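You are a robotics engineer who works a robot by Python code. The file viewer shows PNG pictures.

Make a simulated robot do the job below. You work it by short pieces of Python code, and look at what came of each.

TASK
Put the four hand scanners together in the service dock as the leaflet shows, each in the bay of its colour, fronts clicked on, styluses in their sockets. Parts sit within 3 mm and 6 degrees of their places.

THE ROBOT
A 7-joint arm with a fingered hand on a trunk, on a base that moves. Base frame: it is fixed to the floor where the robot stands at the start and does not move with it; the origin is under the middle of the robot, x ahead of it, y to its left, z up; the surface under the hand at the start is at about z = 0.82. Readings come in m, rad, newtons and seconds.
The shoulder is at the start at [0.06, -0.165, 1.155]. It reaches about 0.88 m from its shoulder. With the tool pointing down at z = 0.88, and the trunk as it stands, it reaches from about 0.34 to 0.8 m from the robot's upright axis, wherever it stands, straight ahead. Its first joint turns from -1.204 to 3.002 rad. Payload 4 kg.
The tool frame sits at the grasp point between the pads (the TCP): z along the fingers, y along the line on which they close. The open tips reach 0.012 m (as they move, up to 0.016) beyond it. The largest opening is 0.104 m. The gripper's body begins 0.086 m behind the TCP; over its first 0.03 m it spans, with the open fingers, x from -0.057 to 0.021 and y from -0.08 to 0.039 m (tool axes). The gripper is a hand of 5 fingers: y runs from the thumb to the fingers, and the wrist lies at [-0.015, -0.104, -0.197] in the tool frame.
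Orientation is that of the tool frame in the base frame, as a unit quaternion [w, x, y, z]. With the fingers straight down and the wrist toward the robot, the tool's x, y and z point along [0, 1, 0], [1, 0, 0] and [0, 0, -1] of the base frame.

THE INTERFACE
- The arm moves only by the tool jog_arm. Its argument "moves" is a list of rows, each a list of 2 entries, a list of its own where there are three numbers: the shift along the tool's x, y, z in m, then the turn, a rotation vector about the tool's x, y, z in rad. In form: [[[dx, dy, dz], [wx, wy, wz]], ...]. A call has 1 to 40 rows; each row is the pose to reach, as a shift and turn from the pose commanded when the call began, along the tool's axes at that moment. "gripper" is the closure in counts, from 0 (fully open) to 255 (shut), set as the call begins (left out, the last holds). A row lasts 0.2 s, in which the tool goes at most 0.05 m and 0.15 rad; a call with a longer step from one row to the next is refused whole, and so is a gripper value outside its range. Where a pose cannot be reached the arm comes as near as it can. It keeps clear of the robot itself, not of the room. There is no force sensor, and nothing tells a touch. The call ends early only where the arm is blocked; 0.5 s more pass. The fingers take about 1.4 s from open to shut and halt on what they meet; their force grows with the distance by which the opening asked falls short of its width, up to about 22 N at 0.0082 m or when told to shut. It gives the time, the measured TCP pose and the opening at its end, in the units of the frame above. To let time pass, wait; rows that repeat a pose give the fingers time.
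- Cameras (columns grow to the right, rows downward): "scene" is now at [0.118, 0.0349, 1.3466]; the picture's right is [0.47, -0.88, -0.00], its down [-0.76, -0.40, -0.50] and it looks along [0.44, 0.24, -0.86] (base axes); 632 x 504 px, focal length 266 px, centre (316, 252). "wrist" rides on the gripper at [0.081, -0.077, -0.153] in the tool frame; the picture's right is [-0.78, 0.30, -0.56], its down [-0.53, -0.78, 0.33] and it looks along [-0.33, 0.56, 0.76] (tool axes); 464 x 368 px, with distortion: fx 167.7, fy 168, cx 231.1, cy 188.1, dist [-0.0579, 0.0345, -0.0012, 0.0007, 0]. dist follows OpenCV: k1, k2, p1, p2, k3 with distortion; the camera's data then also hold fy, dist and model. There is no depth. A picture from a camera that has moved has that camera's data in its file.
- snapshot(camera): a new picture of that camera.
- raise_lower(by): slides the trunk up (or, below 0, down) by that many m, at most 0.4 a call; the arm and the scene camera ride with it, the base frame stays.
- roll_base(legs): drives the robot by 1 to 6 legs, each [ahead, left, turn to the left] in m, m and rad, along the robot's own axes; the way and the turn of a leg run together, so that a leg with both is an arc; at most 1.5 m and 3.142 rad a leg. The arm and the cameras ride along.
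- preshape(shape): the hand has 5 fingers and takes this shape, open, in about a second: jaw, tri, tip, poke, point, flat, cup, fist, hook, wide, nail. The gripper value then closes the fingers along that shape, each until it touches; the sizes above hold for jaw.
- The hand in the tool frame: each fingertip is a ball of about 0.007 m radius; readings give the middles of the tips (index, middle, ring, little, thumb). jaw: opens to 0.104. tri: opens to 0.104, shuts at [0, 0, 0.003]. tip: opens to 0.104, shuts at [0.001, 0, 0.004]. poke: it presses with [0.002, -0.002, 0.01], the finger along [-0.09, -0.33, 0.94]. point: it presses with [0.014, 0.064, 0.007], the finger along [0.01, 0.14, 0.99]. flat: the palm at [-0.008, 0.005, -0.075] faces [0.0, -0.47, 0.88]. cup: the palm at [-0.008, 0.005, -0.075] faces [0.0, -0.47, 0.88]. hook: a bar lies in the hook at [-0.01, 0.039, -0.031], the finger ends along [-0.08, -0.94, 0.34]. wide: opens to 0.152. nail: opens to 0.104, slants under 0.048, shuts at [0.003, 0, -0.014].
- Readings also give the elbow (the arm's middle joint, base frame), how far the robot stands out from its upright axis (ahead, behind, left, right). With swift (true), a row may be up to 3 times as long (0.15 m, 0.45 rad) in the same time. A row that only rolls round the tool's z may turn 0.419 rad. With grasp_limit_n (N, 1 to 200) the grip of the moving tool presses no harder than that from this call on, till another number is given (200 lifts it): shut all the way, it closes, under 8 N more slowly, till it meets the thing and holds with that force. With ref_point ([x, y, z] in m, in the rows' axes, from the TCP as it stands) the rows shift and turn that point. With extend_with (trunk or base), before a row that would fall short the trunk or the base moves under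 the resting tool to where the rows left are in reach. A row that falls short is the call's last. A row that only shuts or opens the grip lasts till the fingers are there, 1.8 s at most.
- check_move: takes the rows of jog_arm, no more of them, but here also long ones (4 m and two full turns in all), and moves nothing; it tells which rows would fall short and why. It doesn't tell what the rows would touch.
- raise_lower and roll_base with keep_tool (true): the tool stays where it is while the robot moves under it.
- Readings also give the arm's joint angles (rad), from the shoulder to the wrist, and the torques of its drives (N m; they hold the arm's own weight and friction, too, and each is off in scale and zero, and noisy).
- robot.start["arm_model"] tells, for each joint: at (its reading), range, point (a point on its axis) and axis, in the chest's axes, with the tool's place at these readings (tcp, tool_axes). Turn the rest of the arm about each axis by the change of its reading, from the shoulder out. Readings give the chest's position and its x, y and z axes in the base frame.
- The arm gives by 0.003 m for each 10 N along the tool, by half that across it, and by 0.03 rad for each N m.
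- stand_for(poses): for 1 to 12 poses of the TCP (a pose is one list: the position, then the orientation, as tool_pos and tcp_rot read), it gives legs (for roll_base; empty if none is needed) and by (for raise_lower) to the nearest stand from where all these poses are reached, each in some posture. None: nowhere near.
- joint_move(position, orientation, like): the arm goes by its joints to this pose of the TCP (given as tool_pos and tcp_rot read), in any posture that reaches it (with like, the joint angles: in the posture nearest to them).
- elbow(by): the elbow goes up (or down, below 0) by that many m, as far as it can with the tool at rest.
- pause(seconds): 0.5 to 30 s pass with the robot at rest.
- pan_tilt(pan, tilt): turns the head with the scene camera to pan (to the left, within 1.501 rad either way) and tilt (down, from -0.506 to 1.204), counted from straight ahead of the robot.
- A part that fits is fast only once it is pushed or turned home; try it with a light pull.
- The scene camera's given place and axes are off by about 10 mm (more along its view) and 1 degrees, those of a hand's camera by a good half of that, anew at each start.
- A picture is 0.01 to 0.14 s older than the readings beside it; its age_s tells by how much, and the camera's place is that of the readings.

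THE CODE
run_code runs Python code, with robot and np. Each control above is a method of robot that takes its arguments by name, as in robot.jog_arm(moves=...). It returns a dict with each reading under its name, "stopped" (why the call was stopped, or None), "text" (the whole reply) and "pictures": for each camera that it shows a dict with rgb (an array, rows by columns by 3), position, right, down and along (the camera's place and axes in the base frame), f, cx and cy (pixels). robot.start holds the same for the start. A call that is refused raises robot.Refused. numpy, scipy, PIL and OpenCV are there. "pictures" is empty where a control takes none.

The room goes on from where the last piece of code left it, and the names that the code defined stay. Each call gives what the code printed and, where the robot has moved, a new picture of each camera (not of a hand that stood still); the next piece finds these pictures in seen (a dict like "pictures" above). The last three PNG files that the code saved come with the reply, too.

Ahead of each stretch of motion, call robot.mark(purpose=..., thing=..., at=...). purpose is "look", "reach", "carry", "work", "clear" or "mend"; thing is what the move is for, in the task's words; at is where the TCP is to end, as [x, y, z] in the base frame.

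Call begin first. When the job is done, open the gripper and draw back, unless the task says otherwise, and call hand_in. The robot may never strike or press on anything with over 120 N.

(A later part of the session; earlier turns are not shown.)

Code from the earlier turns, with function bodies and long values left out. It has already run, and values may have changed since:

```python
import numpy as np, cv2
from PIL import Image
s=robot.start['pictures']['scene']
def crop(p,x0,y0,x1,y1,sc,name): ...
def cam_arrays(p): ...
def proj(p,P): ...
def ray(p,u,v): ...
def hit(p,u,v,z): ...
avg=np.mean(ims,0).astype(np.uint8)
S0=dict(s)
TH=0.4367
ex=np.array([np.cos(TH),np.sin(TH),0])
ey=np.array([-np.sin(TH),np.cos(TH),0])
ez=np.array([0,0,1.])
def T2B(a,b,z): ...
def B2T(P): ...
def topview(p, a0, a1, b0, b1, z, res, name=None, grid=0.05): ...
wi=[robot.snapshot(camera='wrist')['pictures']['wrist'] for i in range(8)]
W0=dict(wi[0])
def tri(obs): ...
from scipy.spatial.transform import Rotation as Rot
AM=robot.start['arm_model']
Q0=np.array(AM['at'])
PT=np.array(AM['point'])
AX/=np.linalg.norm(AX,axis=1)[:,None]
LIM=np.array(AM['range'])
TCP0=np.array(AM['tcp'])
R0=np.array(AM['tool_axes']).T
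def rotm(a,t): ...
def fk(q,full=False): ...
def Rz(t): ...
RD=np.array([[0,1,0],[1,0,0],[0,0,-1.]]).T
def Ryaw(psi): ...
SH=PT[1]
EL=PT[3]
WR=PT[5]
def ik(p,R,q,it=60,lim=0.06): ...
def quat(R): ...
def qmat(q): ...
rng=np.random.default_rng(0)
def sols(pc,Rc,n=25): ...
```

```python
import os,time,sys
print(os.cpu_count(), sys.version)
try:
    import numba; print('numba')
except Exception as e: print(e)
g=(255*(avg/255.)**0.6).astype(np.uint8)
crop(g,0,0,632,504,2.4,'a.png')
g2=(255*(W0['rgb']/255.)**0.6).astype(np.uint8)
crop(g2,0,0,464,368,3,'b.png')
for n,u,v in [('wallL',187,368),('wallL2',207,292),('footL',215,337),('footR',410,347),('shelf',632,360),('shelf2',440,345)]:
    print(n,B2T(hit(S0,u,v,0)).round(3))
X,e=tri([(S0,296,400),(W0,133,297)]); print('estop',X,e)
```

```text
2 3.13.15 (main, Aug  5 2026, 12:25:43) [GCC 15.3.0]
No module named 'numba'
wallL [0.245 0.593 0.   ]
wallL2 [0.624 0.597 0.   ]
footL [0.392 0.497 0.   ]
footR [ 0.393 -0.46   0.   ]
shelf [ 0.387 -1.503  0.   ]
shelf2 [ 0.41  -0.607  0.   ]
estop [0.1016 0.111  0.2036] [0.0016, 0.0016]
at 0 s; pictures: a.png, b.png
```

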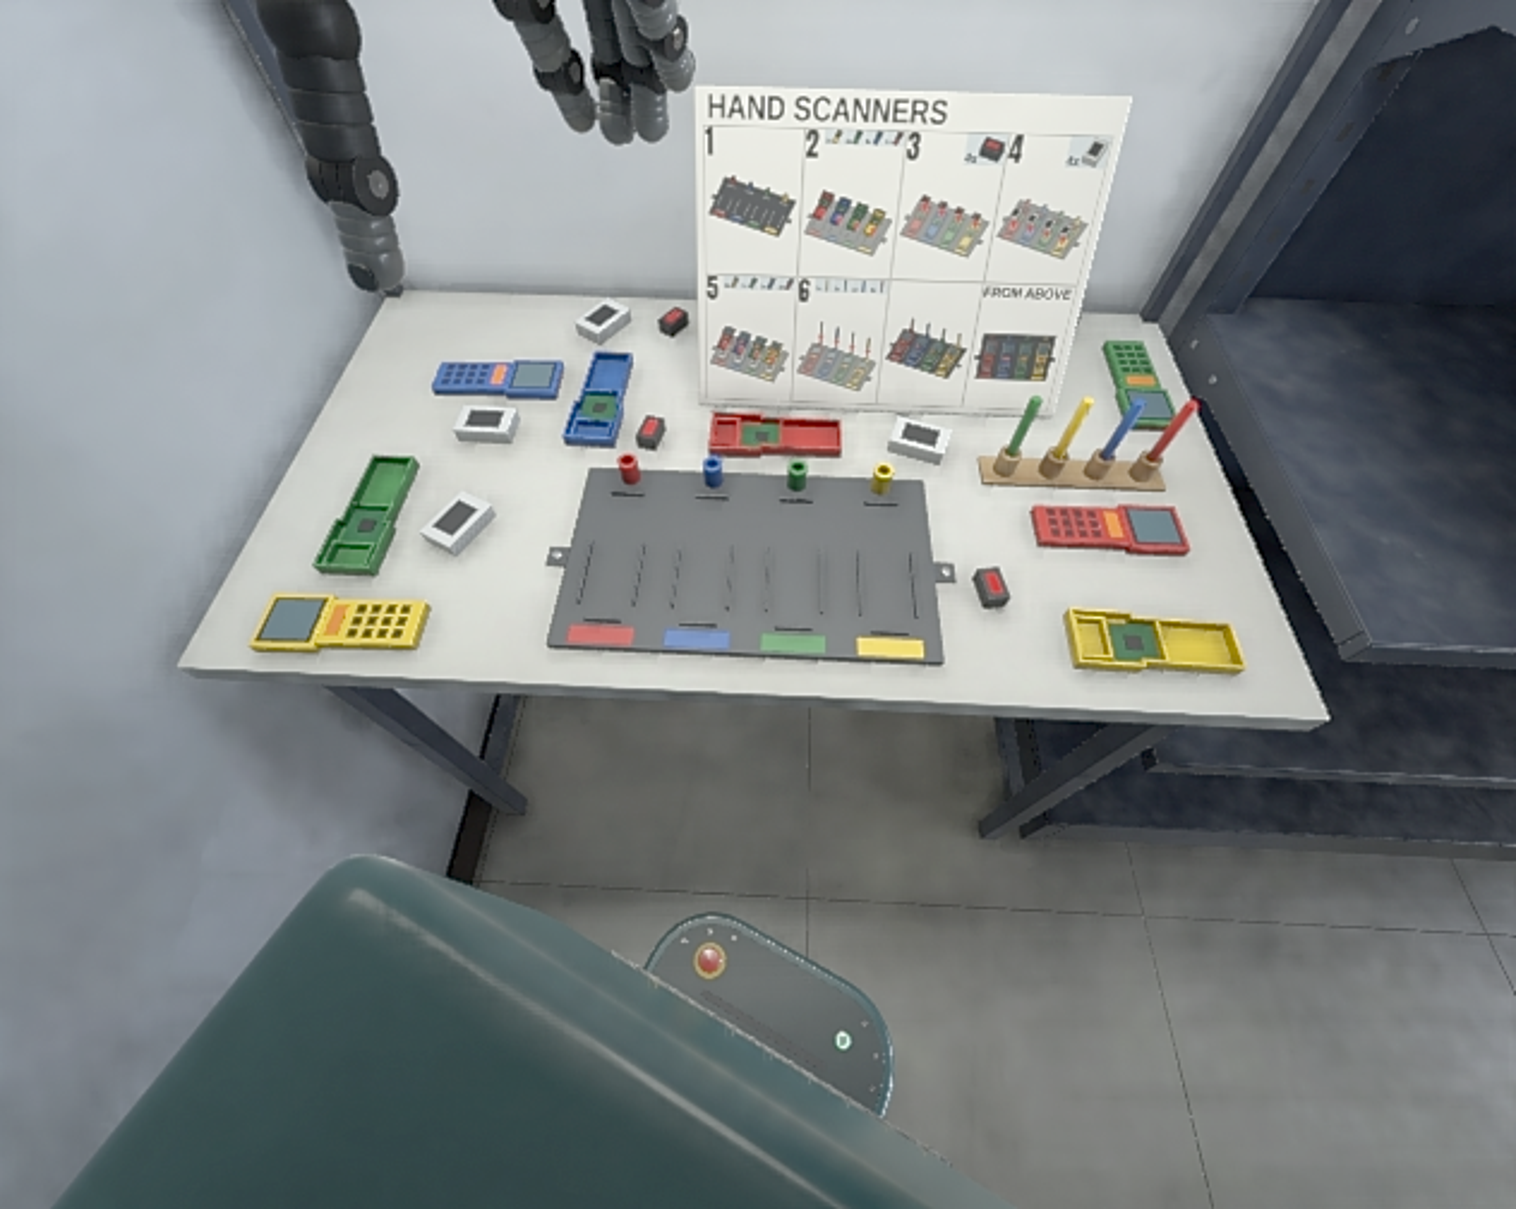

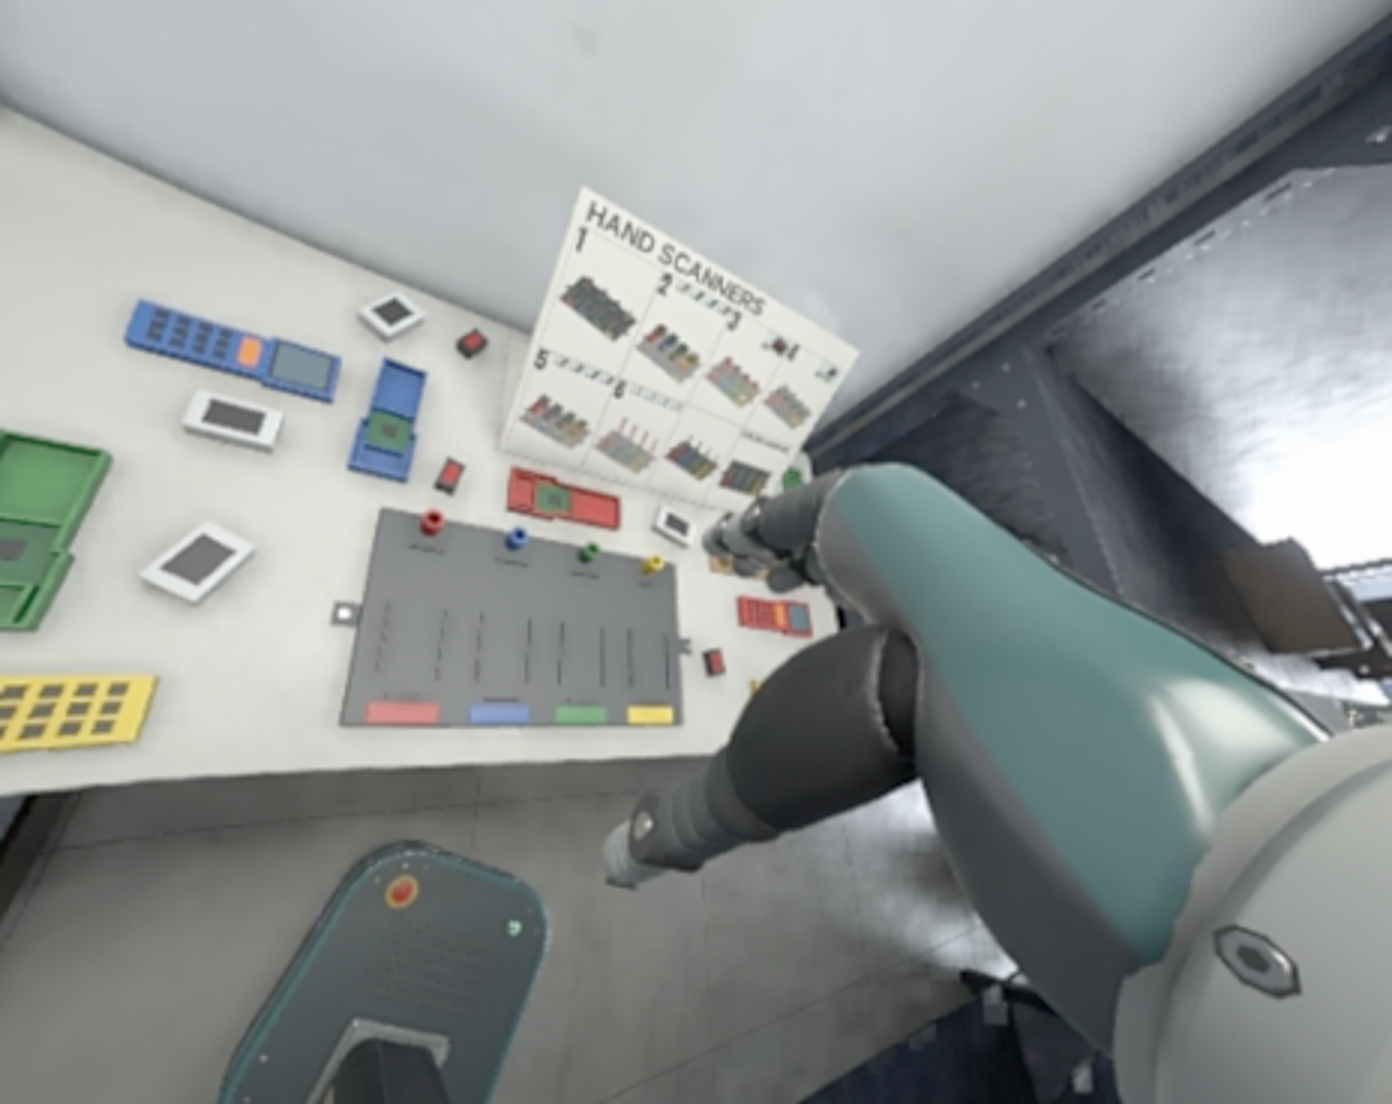

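```python
pz,Rzero,psz,axz=fk(np.zeros(7),True)
print(pz,Rzero,psz,axz,sep='\n')
W_T=R0.T@(WR-TCP0)
q4s=np.linspace(0.035,2.513,300)
def wq4(q4): return psz[3]+rotm(axz[3],q4)@(psz[5]-psz[3])-psz[1]
d4=np.array([np.linalg.norm(wq4(x)) for x in q4s]); print(d4.max(),q4s[d4.argmax()],d4.min())
i0=d4.argmax()
def wrap(x): return (x+np.pi)%(2*np.pi)-np.pi
import warnings; warnings.filterwarnings('ignore')
AXN=np.round(axz)
SW=np.radians(np.arange(-180,180,5))
def aik(p,R):
    # returns array [nsw,2(branch),7], elbow positions
    W=p+R@W_T-psz[1]; d=np.linalg.norm(W)
    if d>d4.max()-0.002 or d<d4.min(): return None,None
    q4=np.interp(-d,-d4[i0:],q4s[i0:]); w0=wq4(q4); n=W/d
    def frame(n,e):
        e=e-n*(e@n); e/=np.linalg.norm(e); return np.stack([n,e,np.cross(n,e)],1)
    F0=frame(w0/np.linalg.norm(w0),psz[3]-psz[1]); F1=frame(n,np.array([0,0,-1.]))
    Rs=Rot.from_rotvec(SW[:,None]*n)*Rot.from_matrix(F1@F0.T)
    q123=Rs.as_davenport(AXN[:3],'intrinsic')
    alt=np.stack([q123[:,0]+np.pi,np.pi-q123[:,1],q123[:,2]+np.pi],1)
    Rw=(Rs*Rot.from_rotvec(axz[3]*q4)).inv()*Rot.from_matrix(R@Rzero.T)
    q567=Rw.as_davenport(AXN[4:],'intrinsic')
    q567[q567[:,1]<0]=(q567[q567[:,1]<0]*[1,-1,1]+[np.pi,0,np.pi])
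    b=np.stack([q567[:,0]+np.pi,-q567[:,1],q567[:,2]+np.pi],1)
    Q=np.stack([np.c_[q123,np.full(len(SW),q4),q567],np.c_[q123,np.full(len(SW),q4),b]],1)
    return wrap(Q),Rs.apply(psz[3]-psz[1])+psz[1]
Q,E=aik(TCP0,R0)
i=np.argmin(np.abs(Q[:,0]-Q0).sum(1)); print(np.degrees(SW[i]),Q[i],Q0,E[i],EL)
print(fk(Q[i,0])[0],fk(Q[i,1])[0],TCP0)
```

```text
[ 0.0243 -0.15   -0.8805]
[[-0.0001  0.7996 -0.6005]
 [ 1.      0.0001 -0.    ]
 [ 0.0001 -0.6005 -0.7996]]
[[ 0.0581 -0.095   0.    ]
 [ 0.0581 -0.165   0.    ]
 [ 0.0583 -0.165  -0.1021]
 [ 0.0787 -0.165  -0.34  ]
 [ 0.0589 -0.165  -0.4424]
 [ 0.0592 -0.165  -0.66  ]
 [ 0.0593 -0.165  -0.7151]]
[[ 0.     -1.      0.    ]
 [-1.      0.     -0.0017]
 [ 0.0017  0.     -1.    ]
 [ 0.     -1.     -0.    ]
 [ 0.0017  0.0001 -1.    ]
 [ 0.0001 -1.     -0.0001]
 [ 0.0016  0.0001 -1.    ]]
0.6612530573842179 0.11787625418060199 0.24288640981318735
-130.0 [[ 2.4743 -0.1408 -1.375   1.5752 -1.3125  1.7234 -1.3804]
 [ 2.4743 -0.1408 -1.375   1.5752  1.8291 -1.7234  1.7612]] [ 2.4717 -0.1428 -1.3739  1.5752 -1.3149  1.7244 -1.3788] [ 0.2615 -0.0973  0.2646] [ 0.2618 -0.0972  0.2644]
[0.3014 0.2307 0.0863] [0.3014 0.2306 0.0863] [0.3013 0.2312 0.0856]
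at 0 s; pictures: none, as the robot has not moved
```

```python
def margins(pT,psi,st,Rt=None):
    a,b,h,zc=st
    Rb=Rz(np.radians(h)); p=Rb.T@(np.array(pT)-[a,b,zc]); R=Rb.T@(Ryaw(np.radians(psi)) if Rt is None else Rt)
    Q,E=aik(p,R)
    if Q is None: return None,None,None
    m=np.minimum(Q-LIM[:,0],LIM[:,1]-Q); m[...,3]=np.minimum(LIM[3,1]-Q[...,3],Q[...,3]-0.3); m[...,1]-=0.15
    m=m.min(-1); m=np.minimum(m,((E[:,2]+zc-0.98)*5)[:,None])
    return m,Q,E
def best(pT,psi,st,Rt=None):
    m,Q,E=margins(pT,psi,st,Rt)
    return (-9,-9) if m is None else tuple(m.max(0).round(2))
z=0.83
POS={'bayR':(0.46,0.144),'bayY':(0.46,-0.125),'pockR':(0.535,0.144),'pockY':(0.535,-0.125),'bR':(0.645,-0.03),'bY':(0.405,-0.385),'bG':(0.535,0.405),'bB':(0.715,0.195),'m1':(0.83,0.128),'bat1':(0.825,0.215),'fB':(0.725,0.345),'fY':(0.385,0.365),'fR':(0.535,-0.335),'fG':(0.775,-0.435)}
for st in [(0,0,-25,1.156),(0.08,0.0,0,1.156),(0.1,0.1,0,1.156),(0.1,0.05,25,1.156),(0.1,0.2,0,1.156),(0.1,0.1,0,1.08)]:
    print(st,'      psi:',[-135,-90,-45,0,45,90,135,180])
    for n,(a,b) in POS.items():
        print('  %6s'%n,' | '.join('%5.2f %5.2f'%best((a,b,z),psi,st) for psi in [-135,-90,-45,0,45,90,135,180]))
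```

```text
0.02 |  0.21  0.21 |  0.10  0.10 |  0.24  0.24 |  0.42  0.26 |  0.46  0.46 |  0.44  0.44 |  0.31  0.30
      bG -9.00 -9.00 | -9.00 -9.00 | -9.00 -9.00 | -0.49 -0.49 | -0.21 -0.21 | -0.24 -0.24 | -9.00 -9.00 | -9.00 -9.00
      bB -9.00 -9.00 | -9.00 -9.00 | -9.00 -9.00 |  0.12  0.12 |  0.23  0.26 |  0.02  0.02 | -9.00 -9.00 | -9.00 -9.00
      m1 -9.00 -9.00 | -9.00 -9.00 | -9.00 -9.00 | -9.00 -9.00 | -9.00 -9.00 | -9.00 -9.00 | -9.00 -9.00 | -9.00 -9.00
    bat1 -9.00 -9.00 | -9.00 -9.00 | -9.00 -9.00 | -9.00 -9.00 | -9.00 -9.00 | -9.00 -9.00 | -9.00 -9.00 | -9.00 -9.00
      fB -9.00 -9.00 | -9.00 -9.00 | -9.00 -9.00 | -9.00 -9.00 | -9.00 -9.00 | -9.00 -9.00 | -9.00 -9.00 | -9.00 -9.00
      fY -9.00 -9.00 | -9.00 -9.00 | -0.62 -0.62 | -0.33 -0.33 | -0.10 -0.10 | -0.01 -0.01 | -0.14 -0.14 | -9.00 -9.00
      fR  0.30 -0.02 |  0.36  0.36 |  0.38  0.38 |  0.43  0.43 |  0.58  0.70 |  0.72  0.67 |  0.46  0.46 |  0.31  0.25
      fG -9.00 -9.00 |  0.07  0.07 |  0.66  0.66 |  0.39  0.55 | -9.00 -9.00 | -9.00 -9.00 | -9.00 -9.00 | -9.00 -9.00
(0.1, 0.1, 0, 1.156)       psi: [-135, -90, -45, 0, 45, 90, 135, 180]
    bayR  0.32  0.32 |  0.22  0.10 |  0.26  0.14 |  0.21  0.21 |  0.18  0.18 |  0.11  0.39 |  0.68  0.68 |  0.52  0.52
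    bayY  0.33  0.24 |  0.25  0.03 |  0.03  0.03 |  0.01  0.01 |  0.09  0.22 |  0.47  0.47 |  0.64  0.64 |  0.45  0.45
   pockR  0.26  0.26 |  0.22 -0.02 |  0.33  0.33 |  0.39  0.39 |  0.40  0.40 |  0.41  0.65 |  0.68  0.68 |  0.43  0.43
   pockY  0.32  0.07 |  0.34  0.16 |  0.26  0.26 |  0.23  0.23 |  0.09  0.43 |  0.72  0.72 |  0.62  0.62 |  0.41  0.41
      bR  0.31 -0.02 |  0.39  0.28 |  0.50  0.50 |  0.45  0.56 |  0.08  0.73 |  0.71  0.70 |  0.58  0.54 |  0.33  0.33
      bY  0.22  0.21 |  0.28  0.28 |  0.29  0.29 |  0.49  0.49 |  0.46  0.28 |  0.41  0.41 |  0.46  0.46 |  0.33  0.33
      bG -9.00 -9.00 | -9.00 -9.00 | -0.38 -0.38 | -0.09 -0.09 |  0.12  0.12 |  0.12  0.15 | -0.09 -0.09 | -9.00 -9.00
      bB -9.00 -9.00 | -9.00 -9.00 |  0.19  0.19 |  0.44  0.45 |  0.39  0.57 |  0.45  0.45 | -9.00 -9.00 | -9.00 -9.00
      m1 -9.00 -9.00 | -9.00 -9.00 |  0.06  0.06 |  0.40  0.40 |  0.35  0.42 | -9.00 -9.00 | -9.00 -9.00 | -9.00 -9.00
    bat1 -9.00 -9.00 | -9.00 -9.00 | -9.00 -9.00 |  0.16  0.16 |  0.18  0.20 | -9.00 -9.00 | -9.00 -9.00 | -9.00 -9.00
      fB -9.00 -9.00 | -9.00 -9.00 | -9.00 -9.00 | -0.04 -0.04 |  0.12  0.12 | -9.00 -9.00 | -9.00 -9.00 | -9.00 -9.00
      fY -0.30 -0.30 | -0.37 -0.37 | -0.27 -0.27 | -0.08 -0.08 |  0.14  0.14 |  0.25  0.27 |  0.18  0.18 | -0.07 -0.07
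      fR  0.32  0.18 |  0.41  0.41 |  0.38  0.48 |  0.33  0.43 |  0.73  0.73 |  0.65  0.61 |  0.35  0.35 |  0.29  0.27
      fG -9.00 -9.00 | -9.00 -9.00 |  0.46  0.46 |  0.12  0.12 | -9.00 -9.00 | -9.00 -9.00 | -9.00 -9.00 | -9.00 -9.00
(0.1, 0.05, 25, 1.156)       psi: [-135, -90, -45, 0, 45, 90, 135, 180]
    bayR  0.49  0.49 |  0.38  0.28 |  0.34 -0.04 |  0.11  0.11 |  0.04  0.04 |  0.21  0.21 |  0.47  0.47 |  0.68  0.68
    bayY  0.28  0.28 |  0.07  0.02 | -9.00 -9.00 | -9.00 -9.00 |  0.04  0.04 |  0.27  0.18 |  0.39  0.39 |  0.40  0.40
   pockR  0.42  0.42 |  0.37  0.06 |  0.35  0.17 |  0.25  0.25 |  0.23  0.23 |  0.11  0.44 |  0.73  0.73 |  0.61  0.61
   pockY  0.30  0.24 |  0.25  0.03 |  0.06  0.06 |  0.03  0.03 |  0.23  0.23 |  0.35  0.31 |  0.65  0.65 |  0.40  0.40
      bR  0.31  0.11 |  0.33  0.12 |  0.39  0.39 |  0.33  0.34 |  0.29  0.49 |  0.74  0.74 |  0.69  0.64 |  0.42  0.42
      bY  0.39  0.39 |  0.17  0.17 |  0.17  0.17 |  0.39  0.35 |  0.62  0.09 |  0.66  0.28 |  0.57  0.57 |  0.62  0.62
      bG -9.00 -9.00 | -9.00 -9.00 |  0.00  0.00 |  0.25  0.25 |  0.47  0.47 |  0.09  0.55 |  0.40  0.40 | -9.00 -9.00
      bB -9.00 -9.00 |  0.30  0.30 |  0.48  0.48 |  0.56  0.73 |  0.64  0.73 |  0.68  0.70 |  0.47  0.47 | -9.00 -9.00
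      m1 -9.00 -9.00 | -9.00 -9.00 |  0.60  0.60 |  0.68  0.70 |  0.09  0.71 |  0.29  0.29 | -9.00 -9.00 | -9.00 -9.00
    bat1 -9.00 -9.00 | -9.00 -9.00 |  0.33  0.33 |  0.69  0.69 |  0.08  0.70 |  0.03  0.03 | -9.00 -9.00 | -9.00 -9.00
      fB -9.00 -9.00 | -9.00 -9.00 |  0.06  0.06 |  0.44  0.44 |  0.61  0.62 |  0.53  0.53 | -9.00 -9.00 | -9.00 -9.00
      fY  0.07  0.07 | -0.04 -0.04 | -0.02 -0.02 |  0.13  0.13 |  0.35  0.39 |  0.55  0.55 |  0.51  0.53 |  0.31  0.31
      fR  0.40  0.38 |  0.36  0.36 |  0.29  0.29 |  0.43  0.43 |  0.54  0.28 |  0.46  0.28 |  0.46  0.39 |  0.53  0.53
      fG -9.00 -9.00 |  0.62  0.62 |  0.80  0.83 |  0.66  0.70 | -9.00 -9.00 | -9.00 -9.00 | -9.00 -9.00 | -9.00 -9.00
(0.1, 0.2, 0, 1.156)       psi: [-135, -90, -45, 0, 45, 90, 135, 180]
    bayR  0.45  0.45 |  0.37  0.07 |  0.21  0.20 |  0.04  0.04 |  0.10  0.10 |  0.34  0.34 |  0.59  0.59 |  0.58  0.58
    bayY  0.26 -0.02 |  0.26  0.25 |  0.09  0.09 |  0.17  0.17 |  0.35  0.35 |  0.67  0.67 |  0.53  0.53 |  0.35  0.35
   pockR  0.40  0.28 |  0.39 -0.02 |  0.40  0.37 |  0.24  0.24 |  0.33  0.33 |  0.60  0.60 |  0.73  0.70 |  0.49  0.49
   pockY  0.30 -0.08 |  0.34  0.34 |  0.31  0.31 |  0.36  0.36 |  0.49  0.62 |  0.73  0.69 |  0.50  0.50 |  0.33  0.29
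      bR  0.30  0.04 |  0.39  0.39 |  0.54  0.59 |  0.50  0.59 |  0.28  0.73 |  0.70  0.64 |  0.48  0.46 |  0.29  0.22
      bY  0.40  0.39 |  0.41  0.41 |  0.50  0.55 |  0.53  0.53 |  0.44  0.38 |  0.43  0.43 |  0.38  0.38 |  0.53  0.51
      bG -0.26 -0.26 | -0.20 -0.20 | -0.03 -0.03 |  0.20  0.20 |  0.41  0.41 |  0.24  0.45 |  0.26  0.26 | -0.05 -0.05
      bB -9.00 -9.00 |  0.20  0.20 |  0.45  0.45 |  0.57  0.69 |  0.17  0.72 |  0.66  0.64 | -9.00 -9.00 | -9.00 -9.00
      m1 -9.00 -9.00 | -9.00 -9.00 |  0.40  0.40 |  0.63  0.63 |  0.47  0.51 | -9.00 -9.00 | -9.00 -9.00 | -9.00 -9.00
    bat1 -9.00 -9.00 | -9.00 -9.00 |  0.15  0.15 |  0.45  0.45 |  0.34  0.48 | -9.00 -9.00 | -9.00 -9.00 | -9.00 -9.00
      fB -9.00 -9.00 | -9.00 -9.00 | -0.00 -0.00 |  0.29  0.29 |  0.34  0.43 |  0.28  0.28 | -9.00 -9.00 | -9.00 -9.00
      fY  0.03  0.03 | -0.08 -0.08 | -0.07 -0.07 |  0.10  0.10 |  0.27  0.27 |  0.38  0.38 |  0.45  0.45 |  0.24  0.24
      fR  0.37  0.37 |  0.57  0.57 |  0.47  0.54 |  0.52  0.52 |  0.76  0.62 |  0.45  0.42 |  0.20  0.15 |  0.47  0.45
      fG -9.00 -9.00 | -9.00 -9.00 | -9.00 -9.00 | -9.00 -9.00 | -9.00 -9.00 | -9.00 -9.00 | -9.00 -9.00 | -9.00 -9.00
(0.1, 0.1, 0, 1.08)       psi: [-135, -90, -45, 0, 45, 90, 135, 180]
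    bayR  0.31  0.31 |  0.23  0.09 |  0.28  0.16 |  0.13  0.13 |  0.10  0.10 |  0.18  0.32 |  0.61  0.61 |  0.53  0.53
    bayY  0.28  0.21 |  0.17  0.02 | -9.00 -9.00 | -9.00 -9.00 |  0.10  0.14 |  0.40  0.40 |  0.56  0.56 |  0.37  0.37
   pockR  0.25  0.25 |  0.23  0.03 |  0.33  0.33 |  0.32  0.32 |  0.33  0.33 |  0.42  0.58 |  0.65  0.55 |  0.43  0.43
   pockY  0.29  0.07 |  0.28  0.19 |  0.18  0.18 |  0.15  0.15 |  0.06  0.36 |  0.58  0.58 |  0.54  0.54 |  0.33  0.33
      bR  0.26 -0.01 |  0.34  0.32 |  0.48  0.48 |  0.50  0.50 | -0.03  0.57 |  0.63  0.56 |  0.50  0.47 |  0.25  0.25
      bY  0.23  0.14 |  0.24  0.26 |  0.22  0.22 |  0.43  0.43 |  0.55  0.37 |  0.46  0.19 |  0.47  0.44 |  0.35  0.25
      bG -9.00 -9.00 | -9.00 -9.00 | -0.37 -0.37 | -0.10 -0.10 |  0.12  0.12 |  0.10  0.16 | -0.05 -0.05 | -9.00 -9.00
      bB -9.00 -9.00 | -0.15 -0.15 |  0.21  0.21 |  0.45  0.45 |  0.31  0.57 |  0.48  0.48 | -9.00 -9.00 | -9.00 -9.00
      m1 -9.00 -9.00 | -9.00 -9.00 |  0.13  0.13 |  0.43  0.43 |  0.29  0.46 | -9.00 -9.00 | -9.00 -9.00 | -9.00 -9.00
    bat1 -9.00 -9.00 | -9.00 -9.00 | -9.00 -9.00 |  0.20  0.20 |  0.18  0.26 | -9.00 -9.00 | -9.00 -9.00 | -9.00 -9.00
      fB -9.00 -9.00 | -9.00 -9.00 | -9.00 -9.00 | -0.01 -0.01 |  0.15  0.15 | -9.00 -9.00 | -9.00 -9.00 | -9.00 -9.00
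      fY -0.29 -0.29 | -0.38 -0.38 | -0.31 -0.31 | -0.13 -0.13 |  0.11  0.11 |  0.25  0.25 |  0.17  0.17 | -0.06 -0.06
      fR  0.17  0.17 |  0.27  0.27 |  0.35  0.35 |  0.36  0.36 |  0.45  0.45 |  0.52  0.52 |  0.32  0.26 |  0.27  0.21
      fG -9.00 -9.00 | -9.00 -9.00 |  0.56  0.56 |  0.29  0.29 | -9.00 -9.00 | -9.00 -9.00 | -9.00 -9.00 | -9.00 -9.00
at 0 s; pictures: none, as the robot has not moved
```

```python
def pathscore(wps,st,n=8):
    # wps: list of (a,b,z,psi); returns best bottleneck margin per branch
    pts=[]
    for A,Bq in zip(wps[:-1],wps[1:]):
        A=np.array(A,float);Bq=np.array(Bq,float); k=max(1,int(np.ceil(max(abs(Bq[3]-A[3])/15,np.linalg.norm(Bq[:3]-A[:3])/0.06))))
        pts+= [A+(Bq-A)*t for t in np.arange(k)/k]
    pts.append(np.array(wps[-1],float))
    V=None
    for P in pts:
        m,Q,E=margins(P[:3],P[3],st)
        if m is None: return (-9,-9)
        if V is None: V=m.copy()
        else:
            Vn=np.full_like(V,-9)
            for sft in range(-3,4):
                Qp=np.roll(Qo,sft,0); Vp=np.roll(V,sft,0)
                ok=np.abs(Qp-Q).max(-1)<1.2
                Vn=np.maximum(Vn,np.where(ok,np.minimum(Vp,m),-9))
            V=Vn
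        Qo=Q
    return tuple(V.max(0).round(2))
BAY=dict(R=0.144,B=0.054,G=-0.035,Y=-0.125)
def tr(p,psi0,q,psi1): return [(*p,0.83,psi0),(*p,0.90,psi0),(*q,0.90,psi1),(*q,0.835,psi1)]
JOBS={'bR':tr(POS['bR'],0,(0.46,BAY['R']),-90),'bY':tr(POS['bY'],0,(0.46,BAY['Y']),-90),'bG':tr(POS['bG'],90,(0.46,BAY['G']),-90),'bB':tr(POS['bB'],90,(0.46,BAY['B']),-90),
'bB2':tr(POS['bB'],-90,(0.46,BAY['B']),90),
'fY':tr(POS['fY'],0,(0.46,BAY['Y']),-90),'fY2':tr(POS['fY'],180,(0.46,BAY['Y']),90),'fB':tr(POS['fB'],0,(0.46,BAY['B']),90),'fR':tr(POS['fR'],0,(0.46,BAY['R']),90),'fG':tr(POS['fG'],-90,(0.46,BAY['G']),90)}
print(' '*24,' | '.join('%11s'%k for k in JOBS))
for st in [(0.1,0.05,25,1.156),(0.05,0.15,25,1.156),(0.1,0.15,15,1.156),(0.1,0.2,0,1.156),(0.1,0.22,15,1.156),(0.05,0.25,15,1.156),(0.05,0.1,45,1.156),(0.1,0.15,15,1.25),(0.1,0.15,15,1.1),(0.05,0.15,25,1.22)]:
    print('%24s'%str(st),' | '.join('%5.2f %5.2f'%pathscore(j,st) for j in JOBS.values()))
```

```text
bR |          bY |          bG |          bB |         bB2 |          fY |         fY2 |          fB |          fR |          fG
  (0.1, 0.05, 25, 1.156)  0.21 -0.16 | -9.00 -9.00 | -0.01 -0.47 | -9.00 -0.34 | -9.00  0.04 | -9.00 -9.00 |  0.12  0.12 | -9.00  0.06 | -9.00 -9.00 | -9.00  0.08
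 (0.05, 0.15, 25, 1.156)  0.25 -0.44 | -9.00 -0.02 | -9.00 -0.02 | -9.00 -0.43 | -9.00  0.17 | -9.00 -9.00 |  0.20  0.20 | -0.41  0.25 |  0.05  0.15 | -9.00 -9.00
  (0.1, 0.15, 15, 1.156)  0.19 -0.21 | -9.00 -9.00 | -0.10 -0.15 | -9.00 -0.43 | -9.00  0.08 | -9.00 -9.00 |  0.23  0.23 | -0.69  0.15 |  0.01  0.10 | -9.00 -9.00
    (0.1, 0.2, 0, 1.156)  0.28 -0.12 | -9.00 -0.05 | -9.00  0.04 | -9.00 -0.28 | -9.00  0.20 | -9.00 -9.00 |  0.24  0.24 | -0.74  0.29 |  0.07  0.25 | -9.00 -9.00
  (0.1, 0.22, 15, 1.156)  0.12 -0.46 |  0.07  0.07 | -9.00 -9.00 | -9.00 -0.39 | -9.00  0.10 | -9.00 -9.00 |  0.24  0.24 | -0.44  0.22 |  0.14  0.14 | -9.00 -9.00
 (0.05, 0.25, 15, 1.156)  0.26 -0.37 | -0.05  0.13 | -9.00  0.02 | -9.00  0.01 | -9.00  0.28 | -9.00 -9.00 |  0.34  0.34 | -0.28  0.42 |  0.27  0.27 | -9.00 -9.00
  (0.05, 0.1, 45, 1.156) -0.10 -0.33 | -9.00 -9.00 | -9.00 -9.00 | -9.00 -0.32 | -9.00  0.06 | -9.00 -9.00 |  0.08  0.08 | -0.13  0.14 |  0.08  0.07 | -9.00 -9.00
   (0.1, 0.15, 15, 1.25)  0.16 -0.21 | -0.14  0.07 | -0.07 -0.09 | -9.00 -0.21 | -9.00  0.20 |  0.05 -0.04 |  0.33  0.33 | -9.00  0.26 |  0.18  0.21 | -9.00 -9.00
    (0.1, 0.15, 15, 1.1)  0.17 -0.11 | -9.00 -9.00 | -9.00 -9.00 | -9.00 -0.27 | -9.00  0.06 | -9.00 -9.00 |  0.12  0.12 | -0.71  0.13 | -0.05  0.07 | -9.00  0.01
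  (0.05, 0.15, 25, 1.22)  0.28 -0.29 |  0.09  0.09 | -9.00  0.00 | -9.00 -0.28 | -9.00  0.24 |  0.03  0.03 |  0.35  0.35 | -0.40  0.31 |  0.16  0.26 | -9.00 -9.00
at 0 s; pictures: none, as the robot has not moved
```

```python
def tr(p,psi0,q,psi1):
    mid=((p[0]+q[0])/2,(p[1]+q[1])/2); mid=(max(mid[0],0.55),mid[1])
    return [(*p,0.83,psi0),(*p,0.90,psi0),(*mid,0.92,(psi0+psi1)/2),(*q,0.90,psi1),(*q,0.835,psi1)]
JOBS={'bR':tr(POS['bR'],0,(0.46,BAY['R']),-90),'bY':tr(POS['bY'],0,(0.46,BAY['Y']),-90),'bG':tr(POS['bG'],90,(0.46,BAY['G']),-90),'bB':tr(POS['bB'],90,(0.46,BAY['B']),-90),
'bB2':tr(POS['bB'],-90,(0.46,BAY['B']),90),'bG2':tr(POS['bG'],-90,(0.46,BAY['G']),90),
'fY':tr(POS['fY'],0,(0.46,BAY['Y']),-90),'fY2':tr(POS['fY'],180,(0.46,BAY['Y']),90),'fB':tr(POS['fB'],0,(0.46,BAY['B']),90),'fR':tr(POS['fR'],0,(0.46,BAY['R']),90),'fG':tr(POS['fG'],-90,(0.46,BAY['G']),90)}
import itertools
t0=time.time(); RES={}
for st in itertools.product([-0.05,0.0,0.05,0.1],[-0.1,0,0.1,0.2,0.28],[-25,0,20,40],[1.24]):
    RES[st]=np.array([pathscore(j,st) for j in JOBS.values()])
    if time.time()-t0>100: break
print(len(RES),time.time()-t0)
for i,k in enumerate(JOBS):
    for br in (0,1):
        o=sorted(RES,key=lambda s_:-RES[s_][i,br])[:4]
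        print(k,br,[(s_[:3],float(RES[s_][i,br])) for s_ in o])
```

```text
80 21.389644384384155
bR 0 [((-0.05, 0.2, 0), 0.37), ((-0.05, 0.28, 0), 0.36), ((0.0, 0.2, 0), 0.36), ((-0.05, 0.1, 20), 0.35)]
bR 1 [((0.0, 0.28, -25), 0.21), ((-0.05, 0.28, 0), 0.2), ((-0.05, 0.2, 0), 0.14), ((0.05, 0.28, -25), 0.14)]
bY 0 [((-0.05, 0, 0), 0.36), ((0.0, 0, 0), 0.33), ((0.05, 0.28, 20), 0.29), ((-0.05, -0.1, 20), 0.27)]
bY 1 [((-0.05, 0.2, -25), 0.48), ((0.05, 0.28, -25), 0.46), ((-0.05, 0.28, 0), 0.45), ((0.0, 0.2, -25), 0.44)]
bG 0 [((0.1, 0, 40), 0.15), ((0.0, 0.28, 40), 0.09), ((0.1, 0.2, 20), 0.05), ((0.05, 0.28, 40), 0.03)]
bG 1 [((-0.05, 0.28, 0), 0.38), ((0.0, 0.28, 0), 0.36), ((-0.05, 0.28, 20), 0.33), ((0.0, 0.28, 20), 0.3)]
bB 0 [((0.05, 0.28, 40), 0.11), ((0.1, 0.28, 20), -0.26), ((-0.05, -0.1, -25), -9.0), ((-0.05, -0.1, 0), -9.0)]
bB 1 [((0.0, 0.28, 40), 0.21), ((0.05, 0.28, 40), 0.11), ((0.05, 0.28, 20), 0.09), ((0.0, 0.28, 20), 0.06)]
bB2 0 [((0.1, 0, 40), -0.05), ((0.1, 0.1, 20), -0.54), ((-0.05, -0.1, -25), -9.0), ((-0.05, -0.1, 0), -9.0)]
bB2 1 [((0.0, 0.2, 40), 0.34), ((0.05, 0.28, 20), 0.33), ((0.1, 0.28, 0), 0.32), ((0.0, 0.28, 40), 0.31)]
bG2 0 [((-0.05, -0.1, -25), -9.0), ((-0.05, -0.1, 0), -9.0), ((-0.05, -0.1, 20), -9.0), ((-0.05, -0.1, 40), -9.0)]
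bG2 1 [((-0.05, 0.28, 20), 0.26), ((-0.05, 0.2, 40), 0.15), ((0.0, 0.2, 20), 0.11), ((0.0, 0.28, 20), 0.1)]
fY 0 [((-0.05, 0.2, 20), 0.34), ((-0.05, 0.28, 0), 0.34), ((-0.05, 0.1, 20), 0.32), ((0.0, 0.28, 0), 0.32)]
fY 1 [((-0.05, 0.28, 0), 0.48), ((0.0, 0.28, 0), 0.38), ((-0.05, 0.2, 20), 0.34), ((-0.05, 0.2, 0), 0.32)]
fY2 0 [((-0.05, 0.2, 20), 0.54), ((0.0, 0.2, 20), 0.51), ((-0.05, 0.28, 20), 0.49), ((0.1, 0.28, 0), 0.46)]
fY2 1 [((-0.05, 0.2, 20), 0.54), ((0.0, 0.2, 20), 0.51), ((-0.05, 0.28, 20), 0.49), ((0.1, 0.28, 0), 0.46)]
fB 0 [((-0.05, 0.28, 40), 0.23), ((0.0, 0.28, 40), 0.15), ((-0.05, 0.2, 40), 0.12), ((0.0, 0.2, 40), 0.08)]
fB 1 [((0.0, 0.28, 20), 0.64), ((0.0, 0.2, 20), 0.56), ((0.05, 0.28, 20), 0.48), ((-0.05, 0.28, 20), 0.47)]
fR 0 [((0.05, 0.28, 0), 0.52), ((0.1, 0.28, -25), 0.51), ((0.0, 0.28, 20), 0.48), ((0.0, 0.28, 0), 0.41)]
fR 1 [((-0.05, 0.1, 0), 0.75), ((0.0, 0.1, 0), 0.71), ((0.0, 0.2, 0), 0.71), ((-0.05, 0.2, 20), 0.64)]
fG 0 [((0.1, -0.1, 20), 0.18), ((0.1, -0.1, 0), 0.15), ((0.05, -0.1, 20), -0.04), ((0.1, -0.1, 40), -0.05)]
fG 1 [((0.1, -0.1, 0), 0.31), ((0.05, -0.1, 20), 0.3), ((0.05, 0, 40), 0.24), ((0.05, -0.1, 40), 0.21)]
at 0 s; pictures: none, as the robot has not moved
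```

```python
JOBS.pop('bG2');JOBS.pop('fG');JOBS.pop('bB')
JOBS.update({'m1':tr((0.83,0.128),-25,(0.535,0.144),90),'m1s':tr((0.83,0.128),65,(0.535,0.144),0),'m3':tr((0.455,-0.225),8,(0.535,-0.125),90),'m3s':tr((0.455,-0.225),98,(0.535,-0.125),0),'bat1':tr((0.825,0.215),60,(0.44,0.144),90),'bat4':tr((0.645,-0.17),-15,(0.44,-0.125),90)})
t0=time.time(); RES={}
for st in itertools.product([-0.03,0.01,0.05],[0.16,0.22,0.28],[0,10,20,30],[1.14,1.2,1.26]):
    RES[st]=np.array([pathscore(j,st) for j in JOBS.values()])
print(len(RES),time.time()-t0)
K=list(JOBS)
def sc(r):
    d=dict(zip(K,r)); return min(d['bR'].max(),d['bY'].max(),d['bG'][1],d['bB2'][1],d['fB'][1],d['fR'][1],max(d['m1'][1],d['m1s'][1]),d['bat1'][1])
print(' '*24,' | '.join('%11s'%k for k in JOBS))
for st in sorted(RES,key=lambda s_:-sc(RES[s_]))[:12]:
    print('%24s'%str(st),' | '.join('%5.2f %5.2f'%tuple(r) for r in RES[st]))
```

```text
108 43.36172866821289
                                  bR |          bY |          bG |         bB2 |          fY |         fY2 |          fB |          fR |          m1 |         m1s |          m3 |         m3s |        bat1 |        bat4
  (0.05, 0.22, 30, 1.26)  0.21 -0.19 |  0.26  0.26 | -0.19  0.14 | -9.00  0.27 |  0.14  0.14 |  0.32  0.32 | -0.08  0.41 |  0.33  0.33 | -0.05  0.58 | -9.00 -9.00 |  0.34  0.30 |  0.33  0.23 |  0.25  0.25 |  0.35  0.31
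   (0.05, 0.22, 20, 1.2)  0.26 -0.35 |  0.18  0.18 | -9.00  0.12 | -9.00  0.25 |  0.06  0.06 |  0.36  0.36 | -0.28  0.38 |  0.26  0.31 | -9.00  0.57 | -9.00 -9.00 |  0.38  0.22 |  0.38  0.22 |  0.21  0.21 |  0.42  0.33
  (0.05, 0.28, 30, 1.26)  0.16 -0.08 | -0.04  0.29 | -0.10  0.12 | -9.00  0.31 |  0.04  0.04 |  0.28  0.28 | -0.05  0.39 |  0.39  0.39 |  0.22  0.62 | -9.00 -9.00 |  0.32  0.32 |  0.17  0.20 |  0.22  0.22 |  0.38  0.25
   (0.05, 0.28, 20, 1.2)  0.16 -0.12 |  0.31  0.31 | -0.24  0.10 | -9.00  0.29 |  0.02  0.02 |  0.28  0.28 | -0.16  0.41 |  0.35  0.35 |  0.03  0.61 | -9.00 -9.00 |  0.37  0.24 |  0.33  0.17 |  0.21  0.21 |  0.41  0.27
  (0.05, 0.16, 30, 1.26)  0.23 -0.18 |  0.15  0.15 | -9.00  0.06 | -9.00  0.25 |  0.12  0.12 |  0.37  0.37 | -0.24  0.36 |  0.29  0.31 | -9.00  0.55 | -9.00 -9.00 |  0.35  0.29 |  0.23  0.25 |  0.19  0.19 |  0.30  0.34
   (0.05, 0.16, 30, 1.2)  0.13 -0.34 |  0.15  0.15 | -9.00  0.02 | -9.00  0.17 |  0.01  0.01 |  0.26  0.26 | -0.26  0.27 |  0.18  0.22 | -9.00  0.48 | -0.17  0.13 |  0.40  0.20 |  0.28  0.20 |  0.16  0.16 |  0.42  0.23
   (0.05, 0.16, 20, 1.2)  0.30 -0.33 |  0.04  0.13 | -9.00  0.00 | -9.00  0.24 | -0.01 -0.01 |  0.37  0.37 | -0.48  0.32 |  0.10  0.30 | -9.00  0.56 | -9.00 -9.00 |  0.38  0.20 |  0.30  0.30 |  0.10  0.10 |  0.34  0.32
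  (0.05, 0.22, 20, 1.14)  0.22 -0.37 | -0.10  0.17 | -9.00 -0.03 | -9.00  0.21 | -0.07 -0.07 |  0.21  0.21 | -0.25  0.33 |  0.19  0.20 | -0.12  0.53 | -0.17  0.11 |  0.43  0.19 |  0.38  0.15 |  0.19  0.19 |  0.46  0.19
   (0.05, 0.22, 30, 1.2)  0.02 -0.32 |  0.22  0.22 | -0.18 -0.03 | -9.00  0.19 |  0.01  0.01 |  0.26  0.26 | -0.10  0.29 |  0.25  0.25 |  0.04  0.50 | -0.04  0.09 |  0.41  0.25 |  0.41  0.12 |  0.19  0.19 |  0.47  0.24
  (0.05, 0.28, 20, 1.14)  0.03 -0.16 |  0.30  0.30 | -9.00 -0.04 | -9.00  0.25 | -9.00 -9.00 |  0.23  0.23 | -0.18  0.25 |  0.24  0.24 |  0.05  0.57 | -0.02 -0.01 |  0.42  0.21 |  0.42  0.10 |  0.24  0.24 |  0.51  0.20
  (0.01, 0.16, 30, 1.14)  0.12 -0.31 | -9.00  0.16 | -9.00 -0.05 | -9.00  0.26 | -0.12 -0.12 |  0.18  0.18 | -0.21  0.29 |  0.12  0.14 | -9.00  0.58 | -9.00 -9.00 |  0.44  0.26 |  0.35  0.15 |  0.06  0.06 |  0.51  0.17
   (0.05, 0.28, 30, 1.2) -0.05 -0.12 |  0.32  0.32 | -0.10 -0.00 | -9.00  0.24 | -9.00 -9.00 |  0.18  0.18 | -0.05  0.26 |  0.31  0.28 |  0.26  0.49 |  0.09  0.09 |  0.39  0.25 |  0.46  0.09 |  0.25  0.25 |  0.51  0.17
at 0 s; pictures: none, as the robot has not moved
```

```python
import pickle
from scipy.spatial.transform import Slerp
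from scipy.interpolate import PchipInterpolator
RT=Rz(TH)   # table frame -> base frame
class St: pass
ST=St(); ST.r=robot.start; LOG=[]
def pose(r=None):
    r=r or ST.r
    return RT.T@np.array(r['tool_pos']), RT.T@qmat(r['tcp_rot'])
def yaw_of(R): return np.degrees(np.arctan2(R[1,1],R[0,1]))
def Y(psi): return Ryaw(np.radians(psi))
def stand(r=None):
    r=r or ST.r; c=RT.T@np.array(r['chest position']); ax=np.array(r['chest axes'])[0]
    return (c[0],c[1],np.degrees(np.arctan2(ax[1],ax[0])-TH),c[2])
def show(r=None):
    r=r or ST.r; p,R=pose(r)
    print('t %.1f'%r['clock'],'tcp',p.round(4),'yaw %.2f'%yaw_of(R),'zaxis',R[:2,2].round(4),'gap',r['finger_gap'],'stopped',r['stopped'])
    print('   q',np.round(r['joint angles'],2),'elbow',(RT.T@np.array(r['elbow'])).round(3),'stand',np.round(stand(r),3))
ST.cmd=pose()
def upd(r):
    ST.r=r; return r
def rows_to(poses,ref=None):
    p0,R0_=ref or ST.cmd
    return [[[float(x) for x in R0_.T@(p-p0)],[float(x) for x in Rot.from_matrix(R0_.T@R).as_rotvec()]] for p,R in poses]
def path(wps,v=0.04,w=0.13,ease=True,start=None):
    # wps: list of (a,b,z,psi[,pitch,roll]) after the present commanded pose; smooth, monotone in each coordinate
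    p0,R0_=start or ST.cmd
    y0=yaw_of(R0_); y0+=360*np.round((wps[0][3]-y0)/360)
    t0=np.degrees(Rot.from_matrix(Y(y0).T@R0_).as_rotvec())
    X=np.array([[*p0,y0,t0[0],t0[1]]]+[list(x)+[0]*(6-len(x)) for x in wps],float)
    def ln(D): return np.maximum(np.linalg.norm(D[:,:3],axis=1)/v,np.radians(np.linalg.norm(D[:,3:],axis=1))/w)
    u=np.r_[0,np.cumsum(np.maximum(ln(np.diff(X,axis=0)),1e-3))]
    f=PchipInterpolator(u,X) if len(X)>2 else (lambda t: X[0]+(X[1]-X[0])*(np.asarray(t)[:,None]/u[-1]))
    tt=np.linspace(0,u[-1],600); D=f(tt); L=np.r_[0,np.cumsum(ln(np.diff(D,axis=0)))]
    n=max(1,int(np.ceil(L[-1]+(1.5 if ease and L[-1]>1.0 else 0))))
    sp=np.ones(n)
    if ease and n>=3: sp[0]=0.5; sp[-1]=0.35
    if ease and n>=5: sp[-2]=0.75
    s_=np.cumsum(sp)/sp.sum()*L[-1]
    D=f(np.interp(s_,L,tt))
    return [(d[:3],Y(d[3])@Rot.from_rotvec(np.radians([d[4],d[5],0])).as_matrix()) for d in D]
def check(poses):
    r=robot.check_move(moves=rows_to(poses)); print(r['text']); return r
def run(poses,**kw):
    for i in range(0,len(poses),40):
        r=upd(robot.jog_arm(moves=rows_to(poses[i:i+40]),**kw))
        ST.cmd=poses[i:i+40][-1]
        p,R=pose()
        if r['stopped'] or np.linalg.norm(p-ST.cmd[0])>0.012:
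            print('!!',r['text']); ST.cmd=pose(); break
    show(); return r
def snap(tag,cams=('scene','wrist'),n=3):
    out={}
    for c in cams:
        ps=[robot.snapshot(camera=c)['pictures'][c] for i in range(n)]
        p=dict(ps[-1]); p['rgb']=np.mean([x['rgb'].astype(np.float32) for x in ps],0).round().astype(np.uint8)
        p['cam']=c; p['tag']=tag; p['r']={k:v for k,v in ST.r.items() if k not in('pictures','text')}
        out[c]=p; PIC[tag+'_'+c[0]]=p
    return out
PIC={}
snap('start')
def mark(purpose,thing,at): robot.mark(purpose=purpose,thing=thing,at=[float(x) for x in RT@np.array(at[:3],float)])
show()
st0=stand()
print(pathscore(JOBS['bY'],st0),pathscore([(0.375,0.08,1.239,-25),(0.42,-0.1,1.03,-15),(0.405,-0.37,0.92,-2),(0.405,-0.37,0.83,-2)],st0))
P1=path([(0.42,-0.1,1.03,-15),(0.405,-0.37,0.92,-2),(0.405,-0.37,0.83,-2),(0.405,-0.37,0.90,-2),(0.47,-0.125,0.9,-90),(0.47,-0.125,0.835,-90)],v=0.048,w=0.145)
print(len(P1)); r=check(P1); print(r.keys())
```

```text
t 0.0 tcp [0.3749 0.0798 1.239 ] yaw -25.10 zaxis [-0.0026  0.0012] gap 0.1037 stopped None
   q [ 2.47 -0.14 -1.37  1.58 -1.31  1.72 -1.38] elbow [ 0.2   -0.2    1.421] stand [  0.002  -0.001 -25.021   1.156]
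(np.float64(0.19), np.float64(0.19)) (np.float64(0.13), np.float64(0.13))
29
every row is in reach
fingertips at the last pose, as now bent (base frame): [[0.508, 0.036, 0.834], [0.493, 0.028, 0.832], [0.478, 0.021, 0.836], [0.463, 0.016, 0.855], [0.453, 0.14, 0.834]]
dict_keys(['stopped', 'text', 'every row is in reach', 'fingertips at the last pose, as now bent (base frame)', 'pictures'])
at 0 s; pictures: scene, wrist
```

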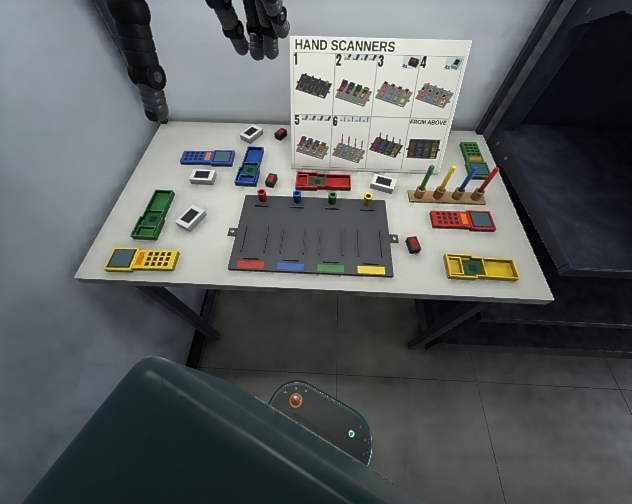

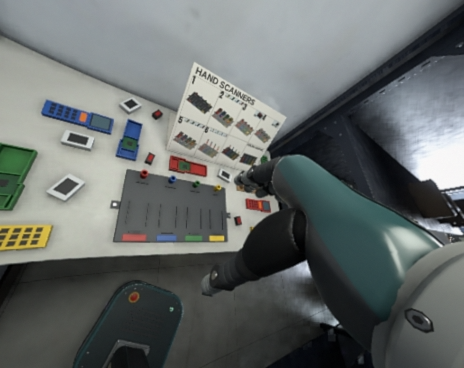

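```python
mark('reach','yellow back shell',(0.405,-0.37,0.83))
r=upd(robot.preshape(shape='tri')); print(r['fingertips'],r['finger_gap'])
run(path([(0.43,-0.12,0.96,-12)],v=0.045),gripper=60)
print(ST.r['fingertips'])
o=snap('p1')
crop(o['wrist'],0,0,464,368,3,'a.png')
```

```text
[[0.0081, 0.0579, 0.0027], [-0.0093, 0.059, 0.0037], [-0.0251, -0.0079, -0.0498], [-0.0363, -0.0091, -0.0537], [0.0, -0.0586, 0.0017]] 0.1021
t 3.9 tcp [ 0.429  -0.1195  0.961 ] yaw -12.11 zaxis [0.0027 0.0036] gap 0.0783 stopped None
   q [ 2.05  0.31 -2.01  2.17 -2.04  1.14 -1.34] elbow [ 0.216 -0.378  1.3  ] stand [  0.002  -0.002 -25.021   1.154]
[[0.0076, 0.0477, 0.005], [-0.0087, 0.0476, 0.0044], [-0.0261, -0.0073, -0.0549], [-0.0362, -0.0082, -0.0623], [0.0003, -0.047, 0.0029]]
at 4 s; pictures: scene, wrist, a.png
```

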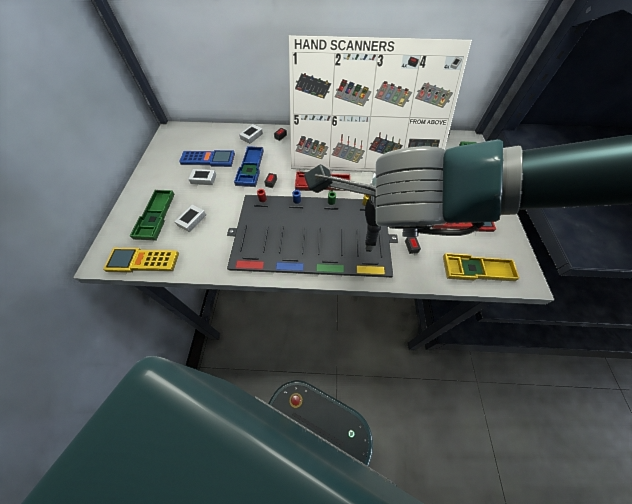

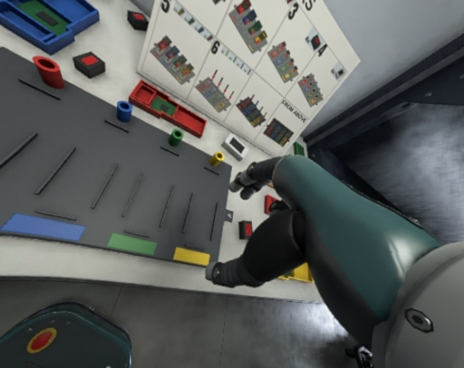

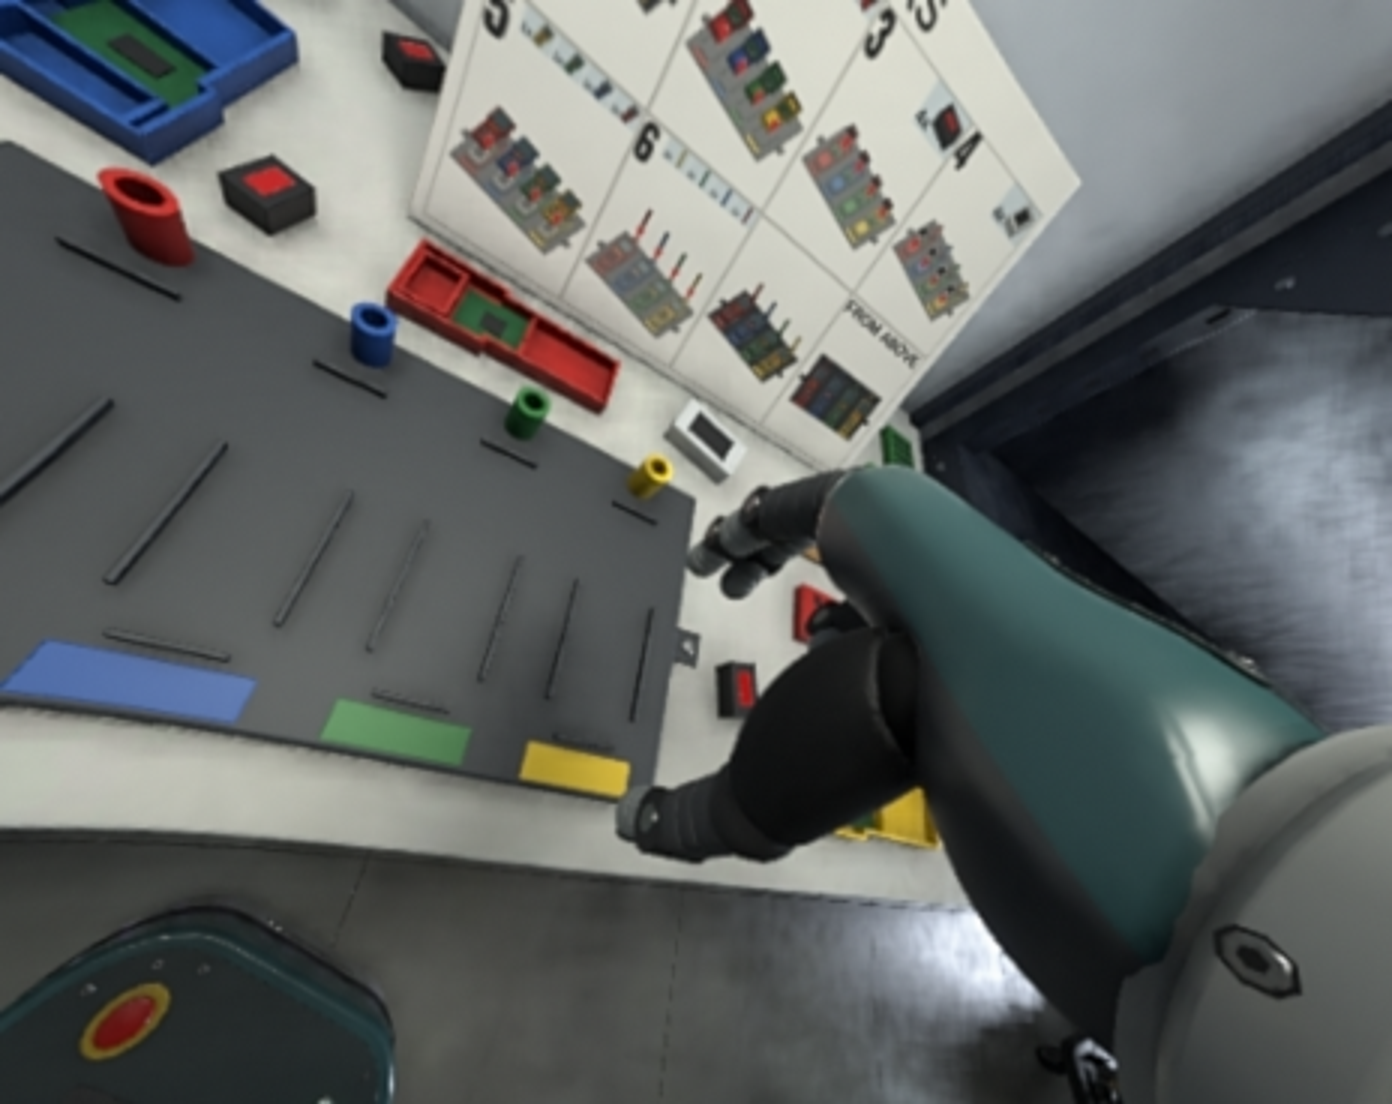

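```python
run(path([(0.405,-0.37,0.885,-2)],v=0.045))
o=snap('p2')
crop(o['wrist'],0,0,464,368,3,'a.png')
```

```text
t 6.0 tcp [ 0.4052 -0.3688  0.8862] yaw -2.18 zaxis [0.0034 0.0021] gap 0.0783 stopped None
   q [ 1.84  1.04 -2.13  2.04 -2.12  0.72 -2.26] elbow [ 0.03  -0.51   1.195] stand [  0.001  -0.004 -25.021   1.157]
at 6 s; pictures: scene, wrist, a.png
```

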